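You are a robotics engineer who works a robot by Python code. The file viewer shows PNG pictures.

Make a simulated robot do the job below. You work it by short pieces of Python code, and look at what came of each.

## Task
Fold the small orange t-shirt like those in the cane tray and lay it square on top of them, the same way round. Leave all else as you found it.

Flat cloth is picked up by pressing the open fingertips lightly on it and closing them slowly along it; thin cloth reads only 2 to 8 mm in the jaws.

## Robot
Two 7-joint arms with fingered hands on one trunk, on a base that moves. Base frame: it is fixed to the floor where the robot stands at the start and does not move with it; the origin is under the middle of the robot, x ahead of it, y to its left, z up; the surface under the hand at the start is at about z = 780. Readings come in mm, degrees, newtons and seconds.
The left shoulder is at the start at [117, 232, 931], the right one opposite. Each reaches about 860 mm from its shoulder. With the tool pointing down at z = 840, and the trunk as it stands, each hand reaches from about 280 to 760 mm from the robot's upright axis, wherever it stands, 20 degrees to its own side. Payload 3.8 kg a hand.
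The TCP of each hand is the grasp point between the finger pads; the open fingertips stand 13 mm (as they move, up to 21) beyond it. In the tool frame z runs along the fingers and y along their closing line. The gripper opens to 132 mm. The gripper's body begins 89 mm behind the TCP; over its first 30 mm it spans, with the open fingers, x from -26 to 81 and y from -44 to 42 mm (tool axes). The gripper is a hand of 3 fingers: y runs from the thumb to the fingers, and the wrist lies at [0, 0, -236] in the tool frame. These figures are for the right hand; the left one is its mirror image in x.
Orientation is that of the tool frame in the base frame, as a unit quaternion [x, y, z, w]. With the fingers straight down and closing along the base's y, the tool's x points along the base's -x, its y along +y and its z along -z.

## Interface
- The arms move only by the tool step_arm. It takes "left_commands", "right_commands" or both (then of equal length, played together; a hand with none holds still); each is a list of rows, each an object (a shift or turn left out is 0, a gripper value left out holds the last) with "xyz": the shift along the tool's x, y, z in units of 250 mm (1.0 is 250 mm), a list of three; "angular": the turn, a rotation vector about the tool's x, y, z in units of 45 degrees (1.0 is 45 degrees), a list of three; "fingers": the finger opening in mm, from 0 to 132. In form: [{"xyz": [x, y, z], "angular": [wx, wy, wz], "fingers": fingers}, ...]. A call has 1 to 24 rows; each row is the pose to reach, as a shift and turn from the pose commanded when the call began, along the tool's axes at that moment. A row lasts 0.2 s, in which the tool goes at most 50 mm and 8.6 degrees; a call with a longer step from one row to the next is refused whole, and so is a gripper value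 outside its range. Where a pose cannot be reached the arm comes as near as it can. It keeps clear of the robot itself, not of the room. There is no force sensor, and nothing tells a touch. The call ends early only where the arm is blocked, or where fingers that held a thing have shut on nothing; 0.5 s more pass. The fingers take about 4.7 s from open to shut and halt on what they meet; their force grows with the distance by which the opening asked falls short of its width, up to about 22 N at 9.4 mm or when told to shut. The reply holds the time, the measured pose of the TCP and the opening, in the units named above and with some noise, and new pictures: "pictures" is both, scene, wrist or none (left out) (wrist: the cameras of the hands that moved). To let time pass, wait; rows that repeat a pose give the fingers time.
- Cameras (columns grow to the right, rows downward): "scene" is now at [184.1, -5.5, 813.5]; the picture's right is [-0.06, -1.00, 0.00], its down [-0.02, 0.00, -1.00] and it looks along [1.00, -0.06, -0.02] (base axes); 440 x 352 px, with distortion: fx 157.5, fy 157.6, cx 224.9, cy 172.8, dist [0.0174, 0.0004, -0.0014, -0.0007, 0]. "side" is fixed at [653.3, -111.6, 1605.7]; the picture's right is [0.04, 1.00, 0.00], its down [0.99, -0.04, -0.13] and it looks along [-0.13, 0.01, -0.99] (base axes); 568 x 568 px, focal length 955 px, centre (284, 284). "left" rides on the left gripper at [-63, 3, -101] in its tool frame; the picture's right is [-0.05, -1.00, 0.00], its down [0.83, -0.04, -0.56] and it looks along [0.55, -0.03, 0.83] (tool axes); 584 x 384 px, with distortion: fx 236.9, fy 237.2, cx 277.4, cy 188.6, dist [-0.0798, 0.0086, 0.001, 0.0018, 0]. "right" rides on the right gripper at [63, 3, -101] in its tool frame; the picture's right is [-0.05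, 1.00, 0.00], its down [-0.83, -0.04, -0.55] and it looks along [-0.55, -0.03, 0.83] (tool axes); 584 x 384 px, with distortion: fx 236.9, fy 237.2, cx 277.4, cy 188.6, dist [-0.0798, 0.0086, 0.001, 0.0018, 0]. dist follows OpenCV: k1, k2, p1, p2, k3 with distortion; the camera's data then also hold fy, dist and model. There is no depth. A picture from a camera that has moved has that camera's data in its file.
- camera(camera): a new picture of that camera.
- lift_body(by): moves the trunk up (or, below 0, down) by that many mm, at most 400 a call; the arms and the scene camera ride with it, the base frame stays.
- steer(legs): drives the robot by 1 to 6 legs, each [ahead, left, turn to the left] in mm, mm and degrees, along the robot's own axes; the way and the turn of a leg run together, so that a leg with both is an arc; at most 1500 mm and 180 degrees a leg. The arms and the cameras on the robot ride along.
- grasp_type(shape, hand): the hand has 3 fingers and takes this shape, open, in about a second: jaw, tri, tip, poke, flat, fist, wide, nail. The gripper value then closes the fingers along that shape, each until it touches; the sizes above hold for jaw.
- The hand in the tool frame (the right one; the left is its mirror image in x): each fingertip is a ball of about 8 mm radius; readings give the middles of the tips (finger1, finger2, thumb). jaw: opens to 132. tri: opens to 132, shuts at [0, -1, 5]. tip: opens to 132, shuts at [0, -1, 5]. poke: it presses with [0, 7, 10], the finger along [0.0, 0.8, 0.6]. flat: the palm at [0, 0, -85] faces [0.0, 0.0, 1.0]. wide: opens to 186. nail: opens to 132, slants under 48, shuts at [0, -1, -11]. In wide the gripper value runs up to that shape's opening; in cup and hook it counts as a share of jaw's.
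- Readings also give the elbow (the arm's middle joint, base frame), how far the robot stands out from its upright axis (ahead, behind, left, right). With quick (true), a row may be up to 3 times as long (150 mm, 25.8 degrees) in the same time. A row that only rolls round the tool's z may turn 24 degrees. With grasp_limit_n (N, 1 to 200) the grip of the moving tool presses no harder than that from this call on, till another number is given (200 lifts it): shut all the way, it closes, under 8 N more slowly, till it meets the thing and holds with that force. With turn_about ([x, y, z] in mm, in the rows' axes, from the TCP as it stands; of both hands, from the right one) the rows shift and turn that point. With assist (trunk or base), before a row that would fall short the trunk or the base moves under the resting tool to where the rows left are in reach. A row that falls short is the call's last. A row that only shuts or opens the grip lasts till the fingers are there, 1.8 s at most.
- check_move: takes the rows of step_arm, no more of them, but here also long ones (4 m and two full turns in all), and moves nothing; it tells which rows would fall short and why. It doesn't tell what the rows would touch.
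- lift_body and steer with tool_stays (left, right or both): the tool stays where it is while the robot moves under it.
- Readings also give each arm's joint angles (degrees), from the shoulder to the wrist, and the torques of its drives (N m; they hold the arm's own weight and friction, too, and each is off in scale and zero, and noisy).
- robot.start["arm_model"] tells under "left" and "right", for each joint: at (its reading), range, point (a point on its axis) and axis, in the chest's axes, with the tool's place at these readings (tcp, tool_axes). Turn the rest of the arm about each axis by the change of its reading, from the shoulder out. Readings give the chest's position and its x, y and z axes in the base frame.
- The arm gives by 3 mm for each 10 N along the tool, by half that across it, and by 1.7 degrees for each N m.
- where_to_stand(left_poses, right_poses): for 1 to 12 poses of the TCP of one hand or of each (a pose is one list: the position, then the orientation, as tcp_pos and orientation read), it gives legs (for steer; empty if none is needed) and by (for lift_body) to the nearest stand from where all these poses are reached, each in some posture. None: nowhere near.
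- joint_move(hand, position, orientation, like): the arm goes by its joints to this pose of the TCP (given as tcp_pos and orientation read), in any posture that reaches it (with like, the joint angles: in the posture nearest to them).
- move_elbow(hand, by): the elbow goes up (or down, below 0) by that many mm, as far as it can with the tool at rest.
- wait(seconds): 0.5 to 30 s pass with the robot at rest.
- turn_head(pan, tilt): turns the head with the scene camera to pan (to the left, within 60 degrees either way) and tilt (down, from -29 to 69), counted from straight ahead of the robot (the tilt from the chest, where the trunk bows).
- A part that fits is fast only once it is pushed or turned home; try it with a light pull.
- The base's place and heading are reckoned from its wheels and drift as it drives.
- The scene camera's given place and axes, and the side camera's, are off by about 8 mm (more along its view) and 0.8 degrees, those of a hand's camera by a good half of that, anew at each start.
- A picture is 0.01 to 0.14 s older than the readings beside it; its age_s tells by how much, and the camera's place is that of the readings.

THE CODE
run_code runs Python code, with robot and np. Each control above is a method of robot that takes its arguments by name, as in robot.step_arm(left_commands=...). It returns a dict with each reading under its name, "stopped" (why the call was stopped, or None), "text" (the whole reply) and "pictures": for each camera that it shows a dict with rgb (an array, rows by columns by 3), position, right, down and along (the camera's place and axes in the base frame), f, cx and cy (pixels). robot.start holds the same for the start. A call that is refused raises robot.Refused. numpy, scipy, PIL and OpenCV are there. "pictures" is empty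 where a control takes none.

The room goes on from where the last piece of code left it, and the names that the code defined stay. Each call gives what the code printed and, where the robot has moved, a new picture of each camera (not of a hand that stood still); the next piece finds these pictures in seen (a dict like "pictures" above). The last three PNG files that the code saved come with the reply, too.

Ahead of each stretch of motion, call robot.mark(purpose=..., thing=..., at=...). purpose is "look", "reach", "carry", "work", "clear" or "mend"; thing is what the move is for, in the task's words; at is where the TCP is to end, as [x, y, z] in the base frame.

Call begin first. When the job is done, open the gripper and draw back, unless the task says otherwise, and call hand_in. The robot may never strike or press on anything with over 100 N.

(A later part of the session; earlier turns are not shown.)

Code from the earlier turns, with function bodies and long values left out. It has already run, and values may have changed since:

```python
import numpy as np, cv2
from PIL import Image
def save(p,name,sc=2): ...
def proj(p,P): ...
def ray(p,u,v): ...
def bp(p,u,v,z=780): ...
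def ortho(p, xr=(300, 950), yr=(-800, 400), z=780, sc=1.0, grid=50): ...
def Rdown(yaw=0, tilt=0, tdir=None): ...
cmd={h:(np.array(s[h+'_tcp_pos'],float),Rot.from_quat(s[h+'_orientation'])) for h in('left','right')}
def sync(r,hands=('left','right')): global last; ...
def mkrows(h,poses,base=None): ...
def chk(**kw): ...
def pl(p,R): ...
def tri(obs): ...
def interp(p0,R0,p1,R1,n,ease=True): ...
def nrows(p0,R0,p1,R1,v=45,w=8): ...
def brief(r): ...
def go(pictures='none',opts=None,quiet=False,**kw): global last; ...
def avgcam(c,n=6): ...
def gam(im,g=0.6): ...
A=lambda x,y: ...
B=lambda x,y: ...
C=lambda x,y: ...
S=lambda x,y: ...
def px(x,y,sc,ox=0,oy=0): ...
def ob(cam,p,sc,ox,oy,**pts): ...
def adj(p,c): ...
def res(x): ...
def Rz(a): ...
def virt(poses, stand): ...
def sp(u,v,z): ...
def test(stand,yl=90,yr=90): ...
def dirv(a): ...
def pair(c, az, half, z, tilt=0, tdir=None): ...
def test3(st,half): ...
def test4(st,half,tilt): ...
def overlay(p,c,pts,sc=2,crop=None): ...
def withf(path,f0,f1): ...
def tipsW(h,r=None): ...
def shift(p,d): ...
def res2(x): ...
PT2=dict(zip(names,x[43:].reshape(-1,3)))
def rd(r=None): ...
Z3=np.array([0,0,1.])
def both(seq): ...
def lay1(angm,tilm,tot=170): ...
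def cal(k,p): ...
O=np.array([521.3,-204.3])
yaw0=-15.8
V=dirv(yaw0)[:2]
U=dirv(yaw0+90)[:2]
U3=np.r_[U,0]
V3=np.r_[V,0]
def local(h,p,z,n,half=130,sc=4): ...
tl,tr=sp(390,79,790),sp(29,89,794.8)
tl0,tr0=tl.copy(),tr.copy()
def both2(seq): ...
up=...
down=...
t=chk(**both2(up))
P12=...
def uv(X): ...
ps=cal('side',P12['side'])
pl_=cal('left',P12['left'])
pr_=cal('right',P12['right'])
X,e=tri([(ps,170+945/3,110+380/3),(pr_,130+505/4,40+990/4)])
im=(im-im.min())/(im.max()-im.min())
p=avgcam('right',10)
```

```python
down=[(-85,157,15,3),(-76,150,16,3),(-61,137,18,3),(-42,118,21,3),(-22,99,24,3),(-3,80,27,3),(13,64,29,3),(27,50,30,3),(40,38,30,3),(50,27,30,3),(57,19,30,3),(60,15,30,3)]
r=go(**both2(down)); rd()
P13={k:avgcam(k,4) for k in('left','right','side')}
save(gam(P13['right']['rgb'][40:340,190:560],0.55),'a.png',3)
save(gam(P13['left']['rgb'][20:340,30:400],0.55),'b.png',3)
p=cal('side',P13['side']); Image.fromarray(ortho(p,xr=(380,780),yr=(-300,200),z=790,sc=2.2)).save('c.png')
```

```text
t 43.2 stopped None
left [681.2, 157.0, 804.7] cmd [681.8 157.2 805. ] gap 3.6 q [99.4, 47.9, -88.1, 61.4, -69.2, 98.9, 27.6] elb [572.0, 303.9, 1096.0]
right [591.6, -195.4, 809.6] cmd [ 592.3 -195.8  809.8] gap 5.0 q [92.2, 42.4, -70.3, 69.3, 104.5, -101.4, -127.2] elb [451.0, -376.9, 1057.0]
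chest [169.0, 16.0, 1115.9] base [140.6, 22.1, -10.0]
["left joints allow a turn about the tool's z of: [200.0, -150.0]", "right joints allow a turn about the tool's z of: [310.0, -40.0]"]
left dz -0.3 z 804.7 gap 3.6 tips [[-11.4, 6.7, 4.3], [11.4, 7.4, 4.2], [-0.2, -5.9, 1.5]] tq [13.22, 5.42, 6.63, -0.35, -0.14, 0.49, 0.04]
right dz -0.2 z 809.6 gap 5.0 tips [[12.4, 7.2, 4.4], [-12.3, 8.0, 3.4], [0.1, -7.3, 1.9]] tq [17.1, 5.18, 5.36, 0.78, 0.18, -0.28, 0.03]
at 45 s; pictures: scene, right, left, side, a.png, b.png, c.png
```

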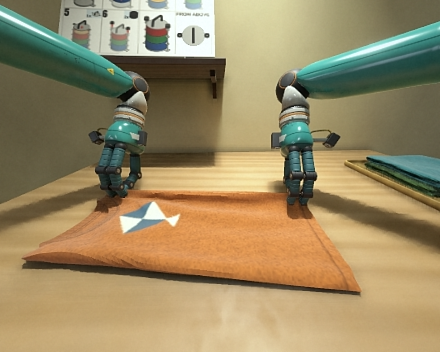

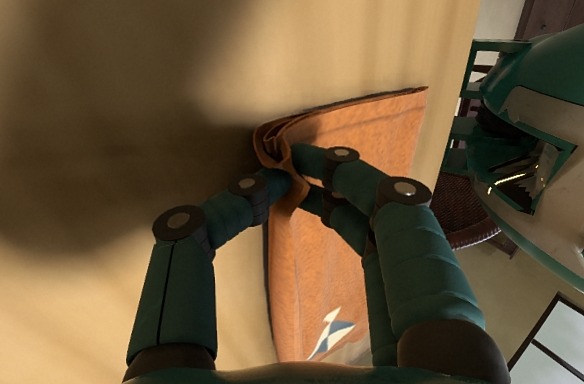

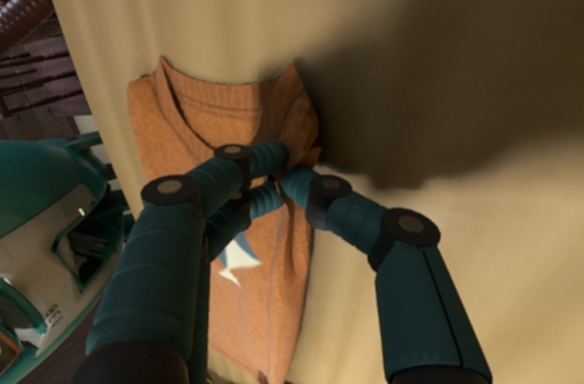

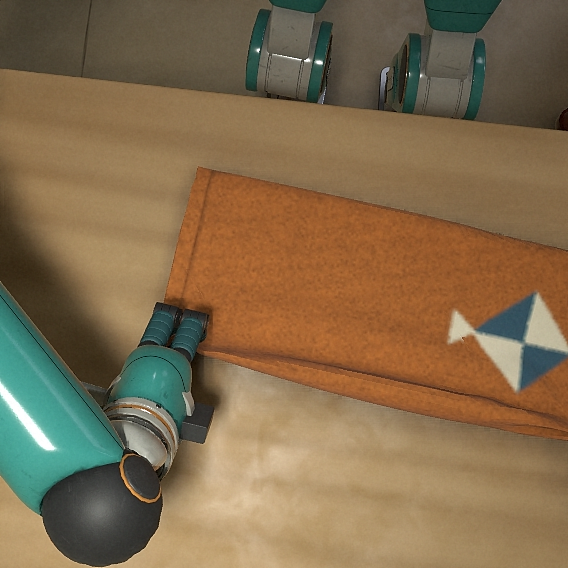

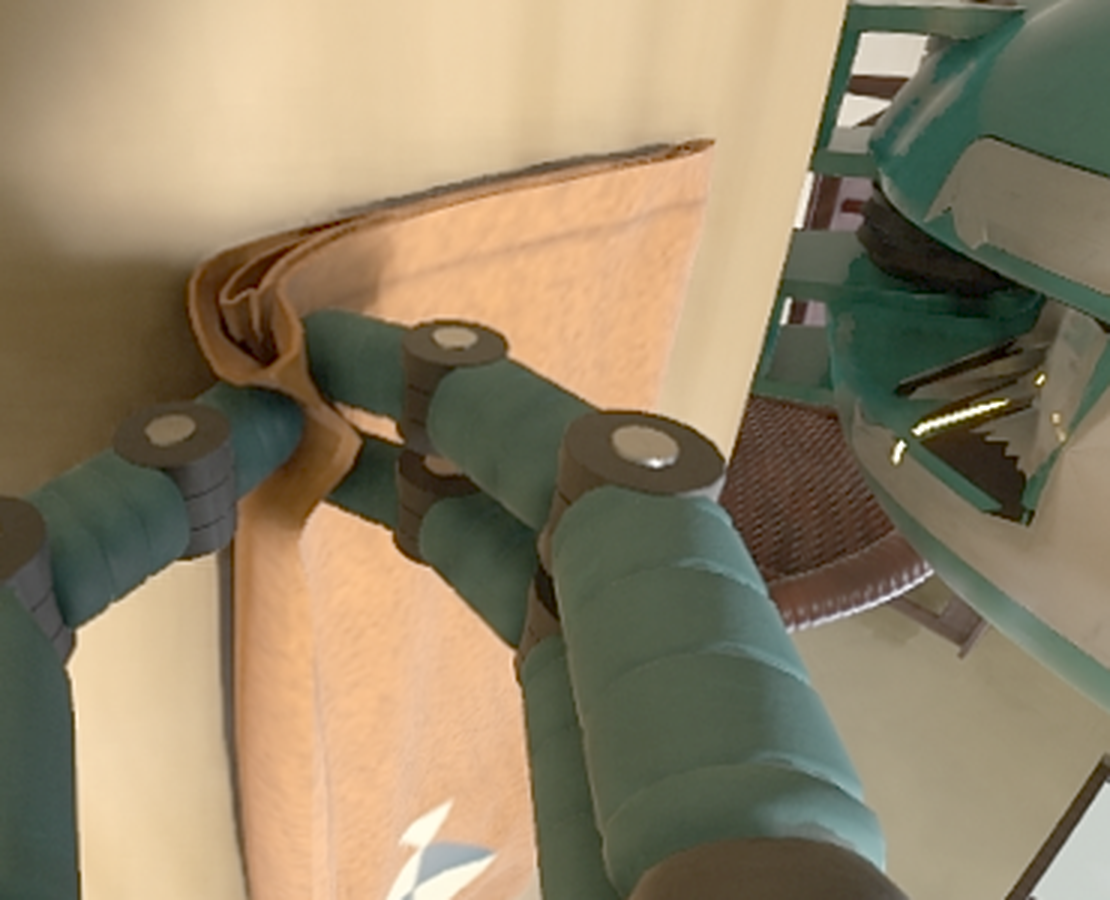

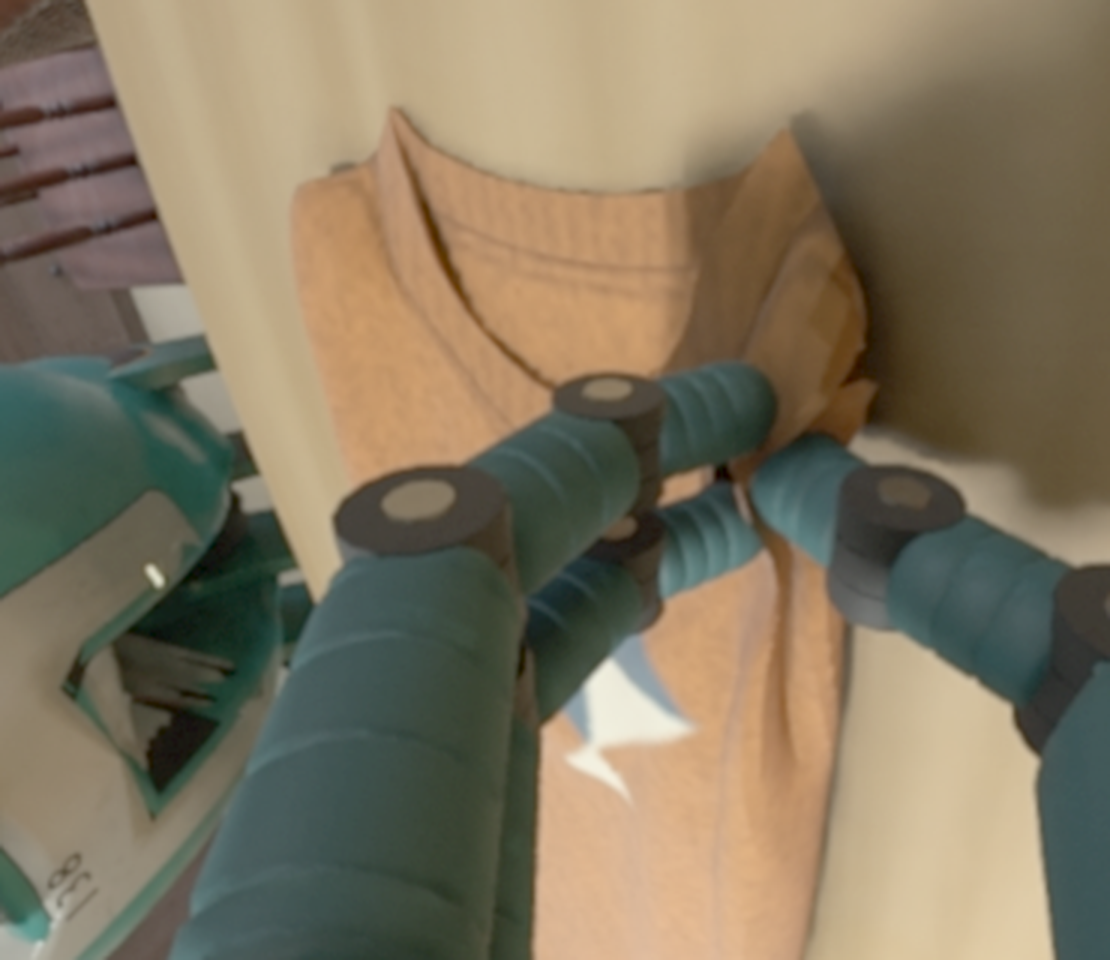

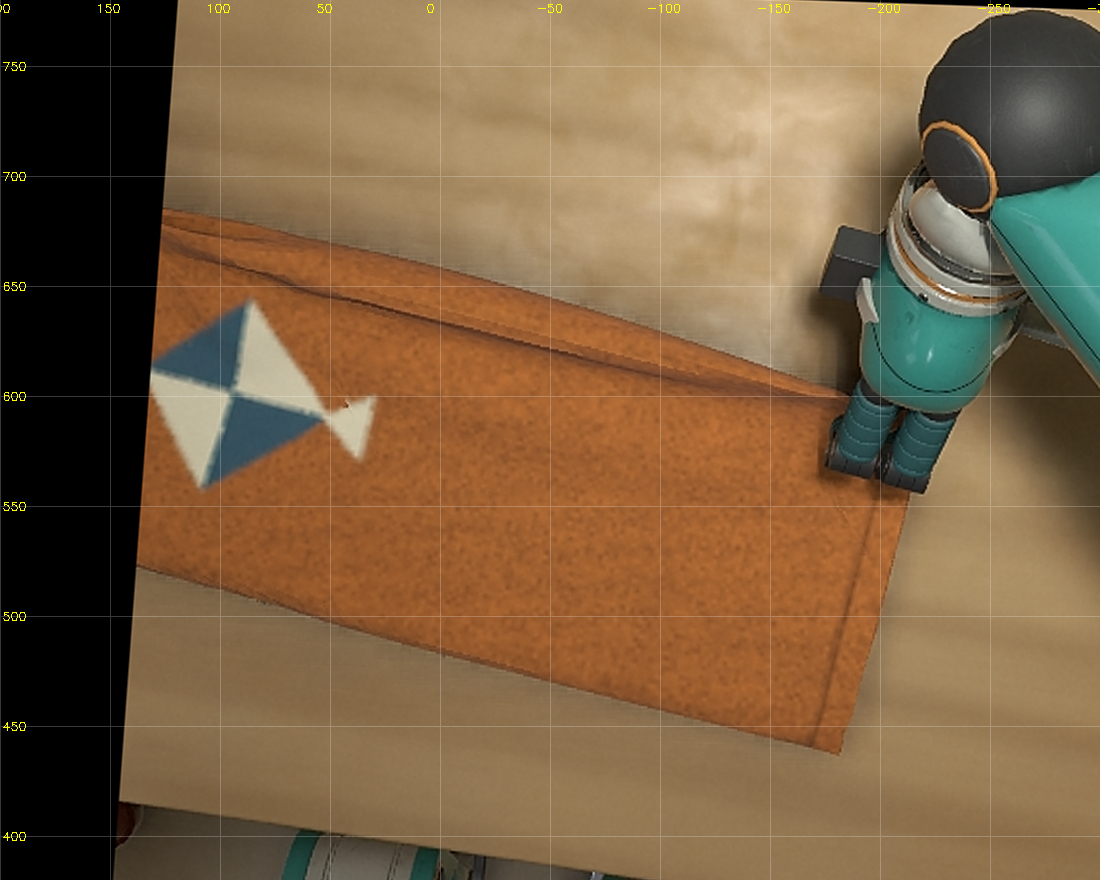

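```python
robot.mark(purpose="clear",thing="the orange t-shirt, far fold",at=(cmd['right'][0]+[0,0,60]).round().tolist())
pl1,pr1=cmd['left'][0].copy(),cmd['right'][0].copy()
seq=[(1,0,28,9),(3,0,24,15),(6,0,20,21),(9,0,16,27),(12,1,12,33),(14,3,8,39),(15,8,5,45),(15,18,2,50),(13,33,0,54),(9,50,0,56),(4,62,0,56)]
mv={h:[(p+dv*V3+dz*Z3,Rdown(yaw0+90,til,yaw0+180),g) for dv,dz,til,g in seq] for h,p in(('left',pl1),('right',pr1))}
r=go(**mv)
P14={k:avgcam(k,4) for k in('left','right','side','scene')}
for k,n in(('side','a'),('left','b')):
    p=cal(k,P14[k]); p['rgb']=gam(p['rgb'],0.8)
    Image.fromarray(ortho(p,xr=(380,780),yr=(-300,300),z=790,sc=2.2)).save(n+'.png')
save(gam(P14['scene']['rgb'][140:310,0:400],0.8),'c.png',3)
```

```text
t 48.3 stopped None
left [685.1, 156.4, 866.6] cmd [685.6 156.1 867. ] gap 55.7 q [105.4, 70.4, -85.5, 101.8, -83.9, 77.4, 48.0] elb [531.0, 406.0, 1164.1]
right [594.8, -197.0, 871.5] cmd [ 596.1 -196.9  871.8] gap 55.4 q [96.7, 57.3, -68.3, 105.4, 88.2, -89.8, -105.2] elb [416.9, -437.1, 1109.9]
chest [169.4, 15.9, 1114.8] base [140.6, 22.1, -10.0]
["left joints allow a turn about the tool's z of: [220.0, -120.0]", "right joints allow a turn about the tool's z of: [270.0, -60.0]"]
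at 48 s; pictures: scene, right, left, side, a.png, b.png, c.png
```

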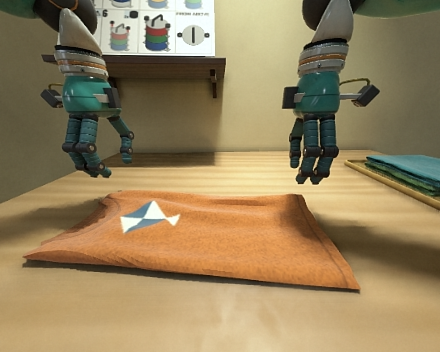

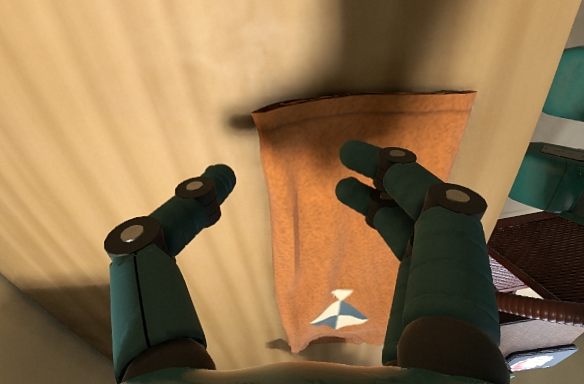

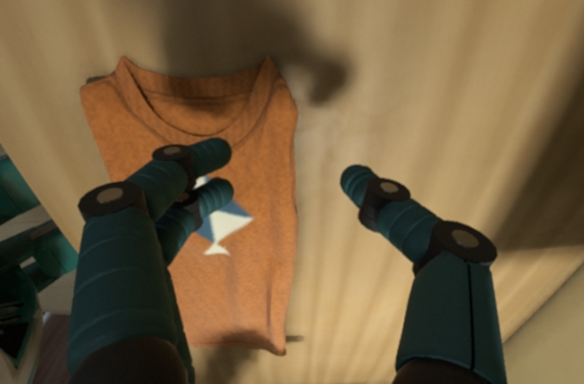

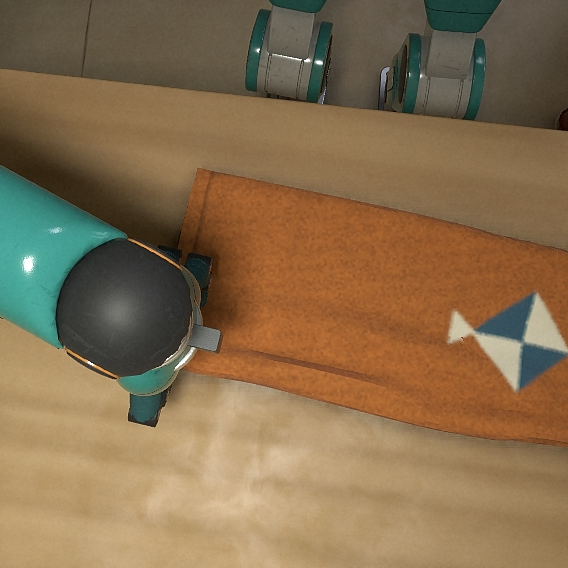

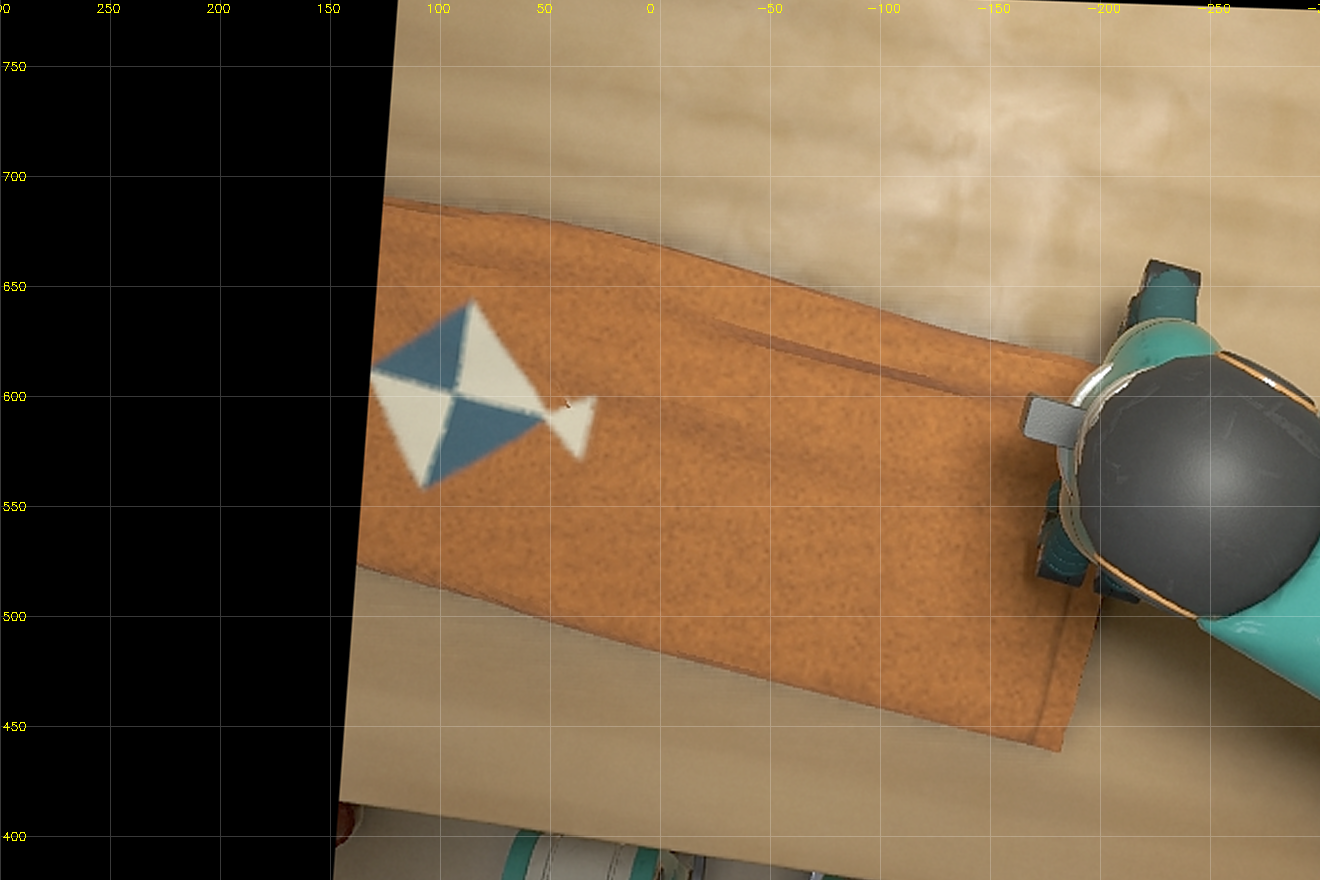

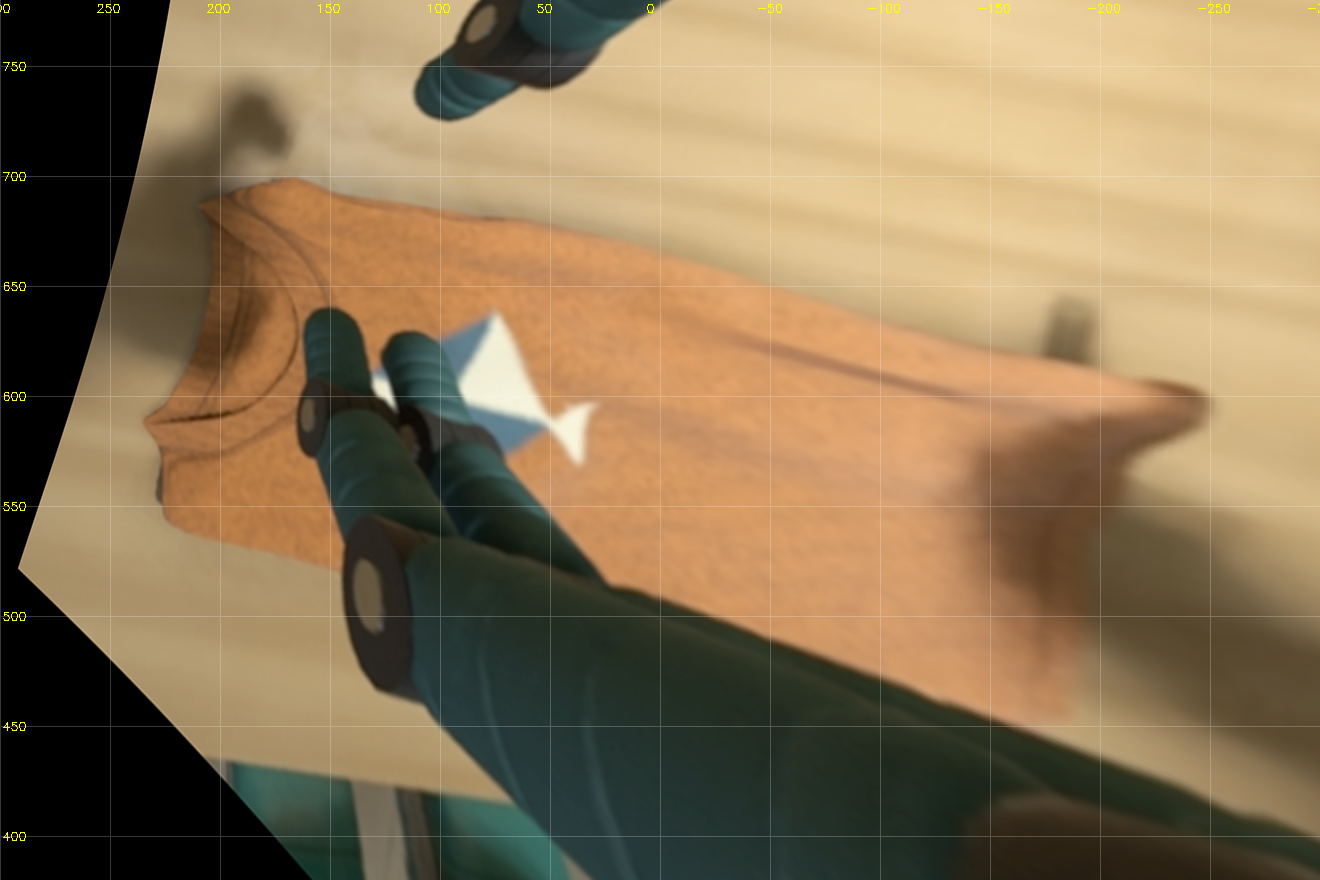

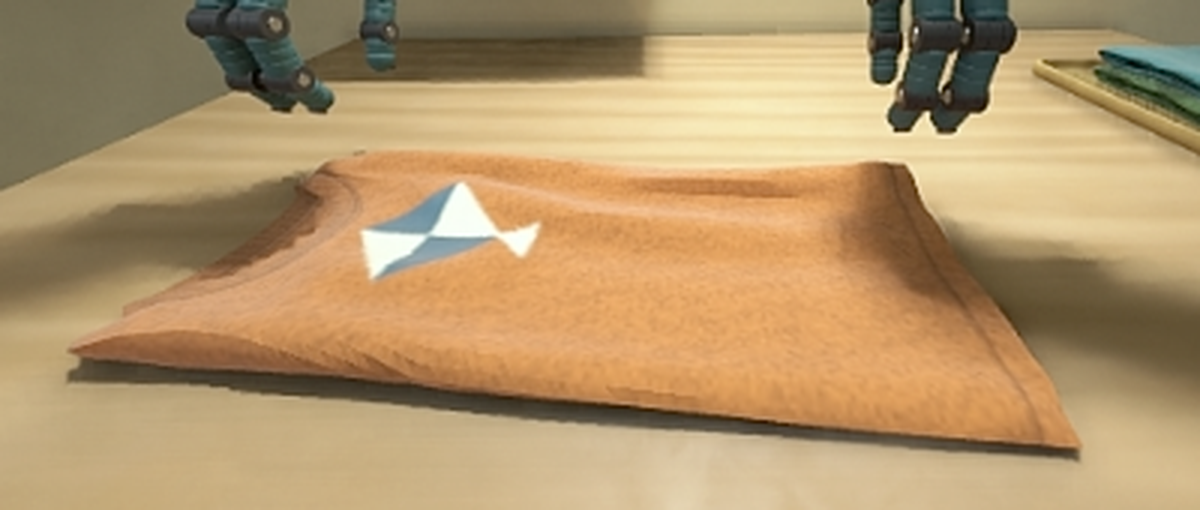

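```python
for n in('bcL','bcR','bsL','bsR','bfL','bfR','bhL','gcL','ghL'): print(n,PT2[n].round(1))
ps=cal('side',P14['side']); pc=cal('scene',P14['scene'])
save(gam(P14['side']['rgb'][220:440,40:260],0.6),'a.png',4)
save(gam(P14['scene']['rgb'][0:200,20:400],0.6),'b.png',3)
X,e=tri([(ps,221,340),(pc,283,92)]); R=cmd['right'][1]
print(X,e,R.inv().apply(X-cmd['right'][0]))
```

```text
bcL [ 550.2 -565.2  818.9]
bcR [ 533.2 -661.6  821. ]
bsL [ 585.1 -530.8  822.4]
bsR [ 554.7 -706.7  821.8]
bfL [ 766.9 -561.2  823.1]
bfR [ 739.2 -730.6  825.4]
bhL [ 579.4 -527.6  810.1]
gcL [ 547.8 -555.2  798.3]
ghL [ 578.3 -518.4  789.1]
[ 606. -153.  997.] [[-1.4, -0.7], [-0.7, 0.1]] [ -44.92391999    2.46811262 -125.2       ]
at 48 s; pictures: a.png, b.png
```

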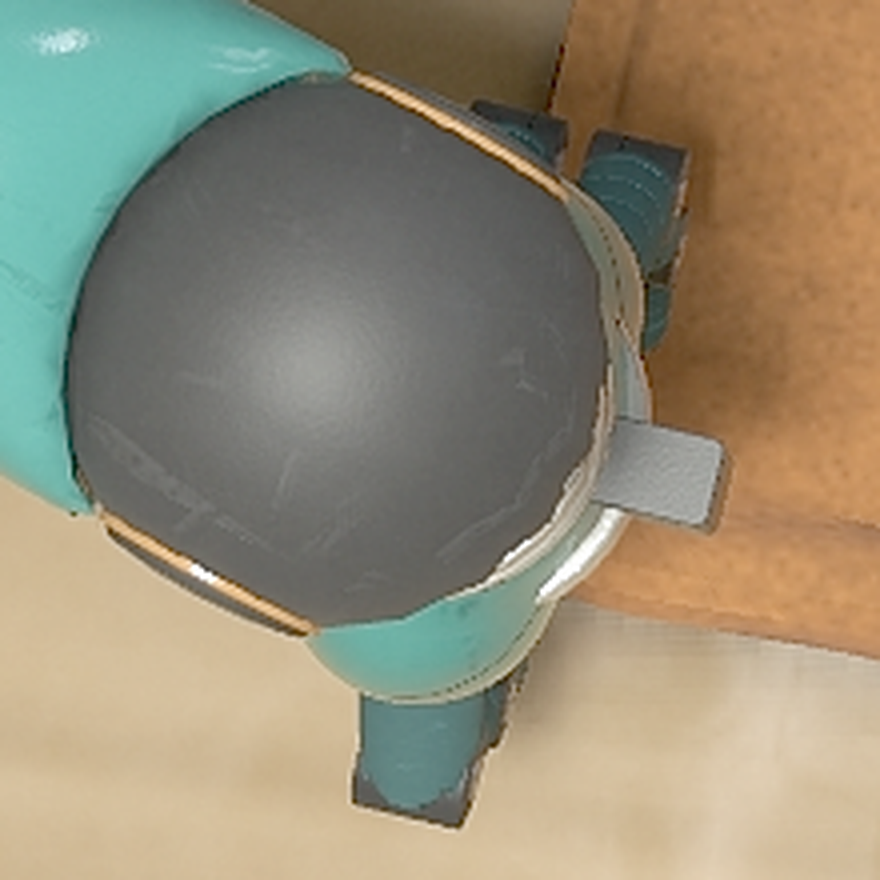

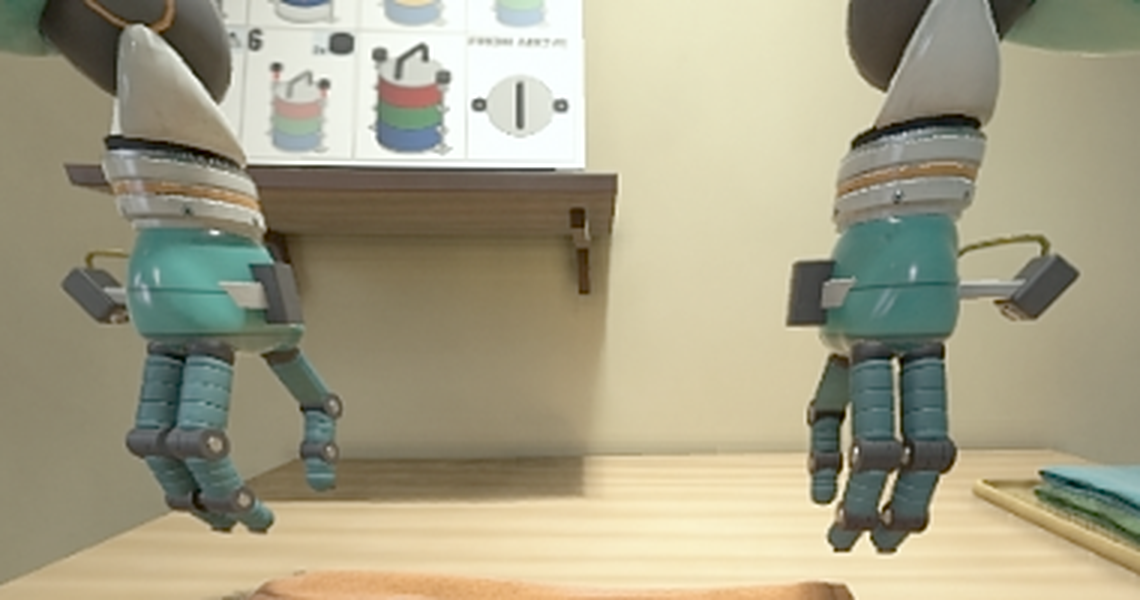

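```python
yaw3=-15.4; Rm=Rdown(yaw3); G=58
tl,tr=sp(218,54,826),sp(218,-62,831)
n=14
pL=withf(interp(*cmd['left'],tl+4*V3,Rm,n),G,G); pR=withf(interp(*cmd['right'],tr,Rm,n),G,G)
t=chk(left=pL,right=pR); print(t)
if 'every row' in t:
    robot.mark(purpose="reach",thing="the orange t-shirt, halfway line",at=sp(218,-62,798).round().tolist())
    r=go(left=pL,right=pR)
    P15={k:avgcam(k,4) for k in('left','right','side')}
    local('left',P15['left'],791,'a.png',half=250,sc=2.2); local('right',P15['right'],794,'b.png',half=250,sc=2.2)
```

```text
every row is in reach
left fingertips at the last pose, as now bent (base frame): [[658.0, 21.0, 821.0], [634.0, 27.0, 821.0], [627.0, -46.0, 822.0]]
right fingertips at the last pose, as now bent (base frame): [[517.0, 59.0, 826.0], [541.0, 53.0, 826.0], [510.0, -13.0, 827.0]]
t 51.6 stopped None
left [636.5, -10.8, 825.6] cmd [636.5 -10.3 826. ] gap 57.4 q [106.9, 44.7, -86.3, 95.8, -89.0, 76.7, -21.6] elb [577.9, 273.9, 1130.2]
right [519.8, 22.6, 830.9] cmd [521.   22.3 831. ] gap 57.4 q [99.5, 24.4, -72.6, 103.6, 79.6, -92.3, 14.2] elb [487.1, -274.0, 1060.9]
chest [169.2, 15.8, 1115.5] base [140.6, 22.1, -10.0]
["left joints allow a turn about the tool's z of: [150.0, -190.0]", "right joints allow a turn about the tool's z of: [160.0, -180.0]"]
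at 52 s; pictures: scene, right, left, side, a.png, b.png
```

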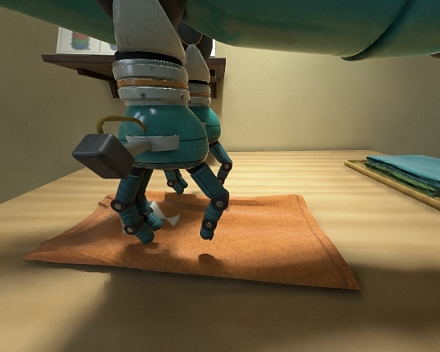

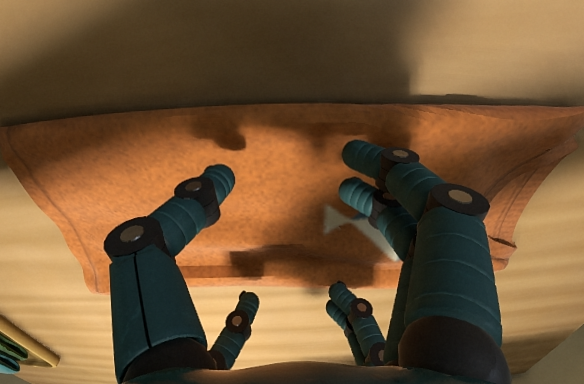

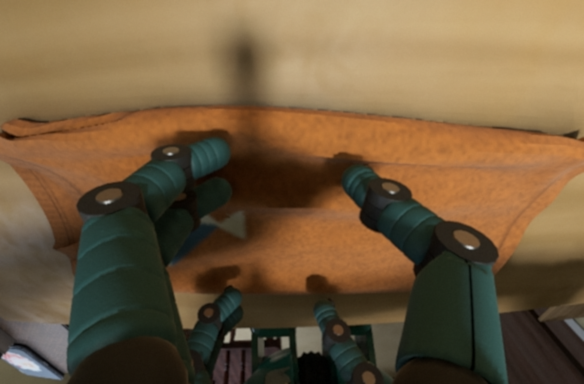

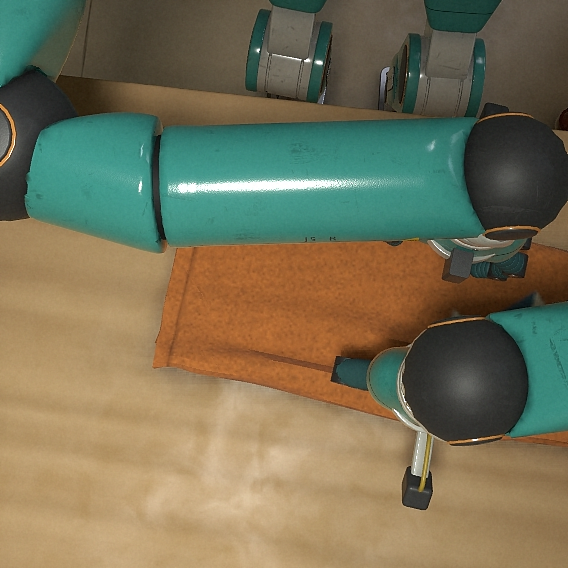

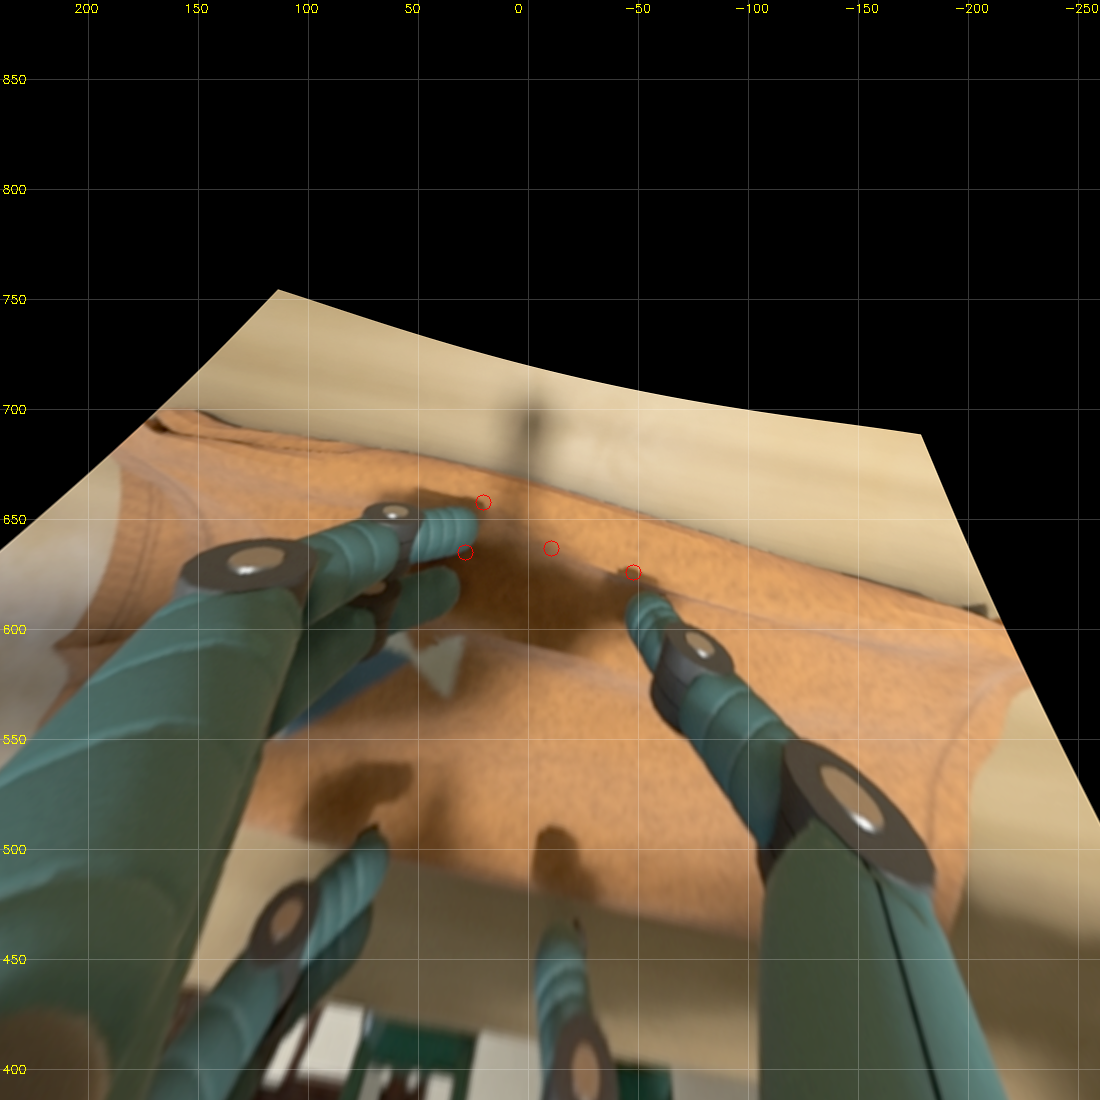

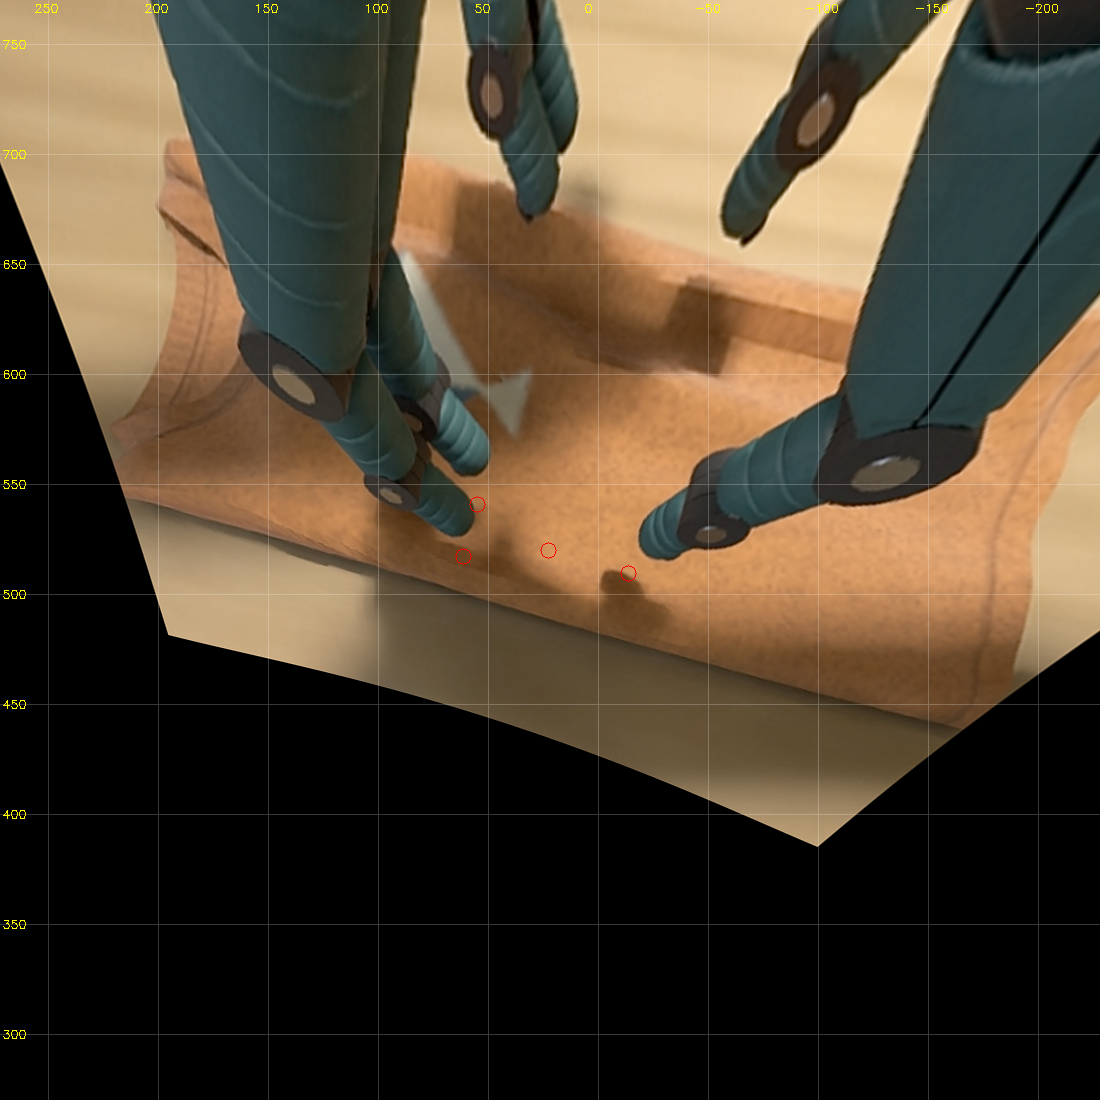

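```python
tl,tr=sp(216,59,792),sp(215,-64,797)
r=go(left=interp(*cmd['left'],tl,Rm,5),right=interp(*cmd['right'],tr,Rm,5),quiet=True); rd()
```

```text
left dz 1.3 z 793.3 gap 57.7 tips [[-12.1, 35.7, 5.3], [12.3, 37.3, 5.0], [0.3, -38.5, 4.3]] tq [11.0, 3.07, 6.63, 0.02, -0.32, -0.29, -0.03]
right dz 1.9 z 798.9 gap 57.7 tips [[12.7, 36.7, 5.6], [-11.9, 36.5, 5.3], [0.5, -37.9, 4.3]] tq [12.9, 2.95, 4.81, 1.02, -0.02, -0.09, -0.01]
at 53 s; pictures: scene, right, left, side
```

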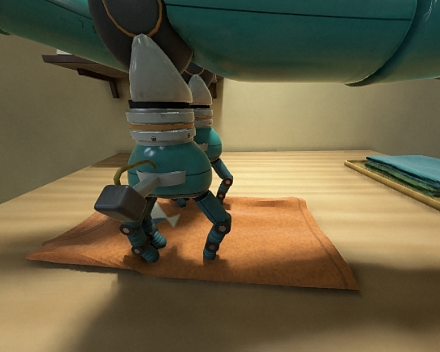

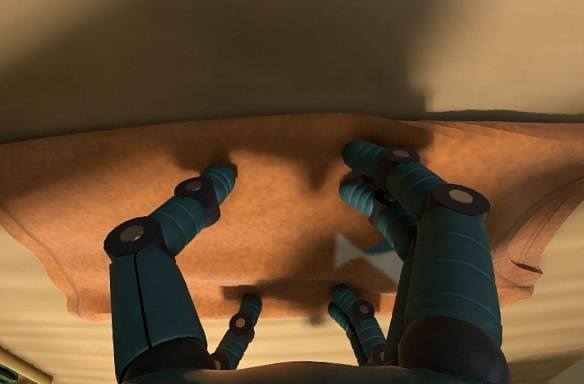

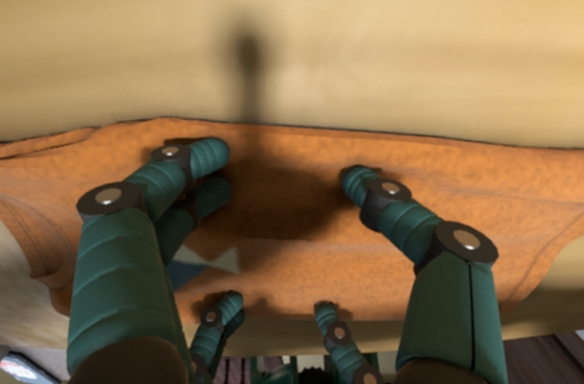

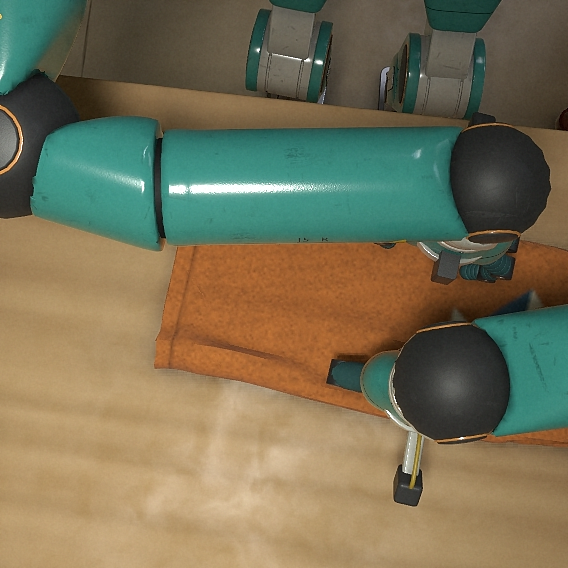

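```python
tl,tr=sp(216,59,791.0),sp(215,-64,796.6)
gs=list(np.linspace(54,0,15))+[0,0]
r=go(left=[(tl,Rm,g) for g in gs],right=[(tr,Rm,g) for g in gs],quiet=True); rd()
P16={k:avgcam(k,4) for k in('left','right','scene')}
save(gam(P16['right']['rgb'][80:330,150:430],0.55),'a.png',4)
save(gam(P16['left']['rgb'][80:330,150:430],0.55),'b.png',4)
save(gam(P16['scene']['rgb'][170:310,20:380],0.6),'c.png',4)
```

```text
left dz 1.2 z 792.2 gap 13.4 tips [[-12.8, 11.2, 3.5], [12.5, 10.7, 4.1], [0.2, -10.5, 2.4]] tq [11.33, 3.58, 6.34, 0.02, -0.19, -0.1, -0.07]
right dz 0.9 z 797.5 gap 12.3 tips [[12.5, 9.8, 2.9], [-12.5, 10.5, 4.0], [0.2, -10.3, 2.0]] tq [13.89, 2.31, 5.07, 1.13, 0.16, -0.03, -0.02]
at 58 s; pictures: scene, right, left, side, a.png, b.png, c.png
```

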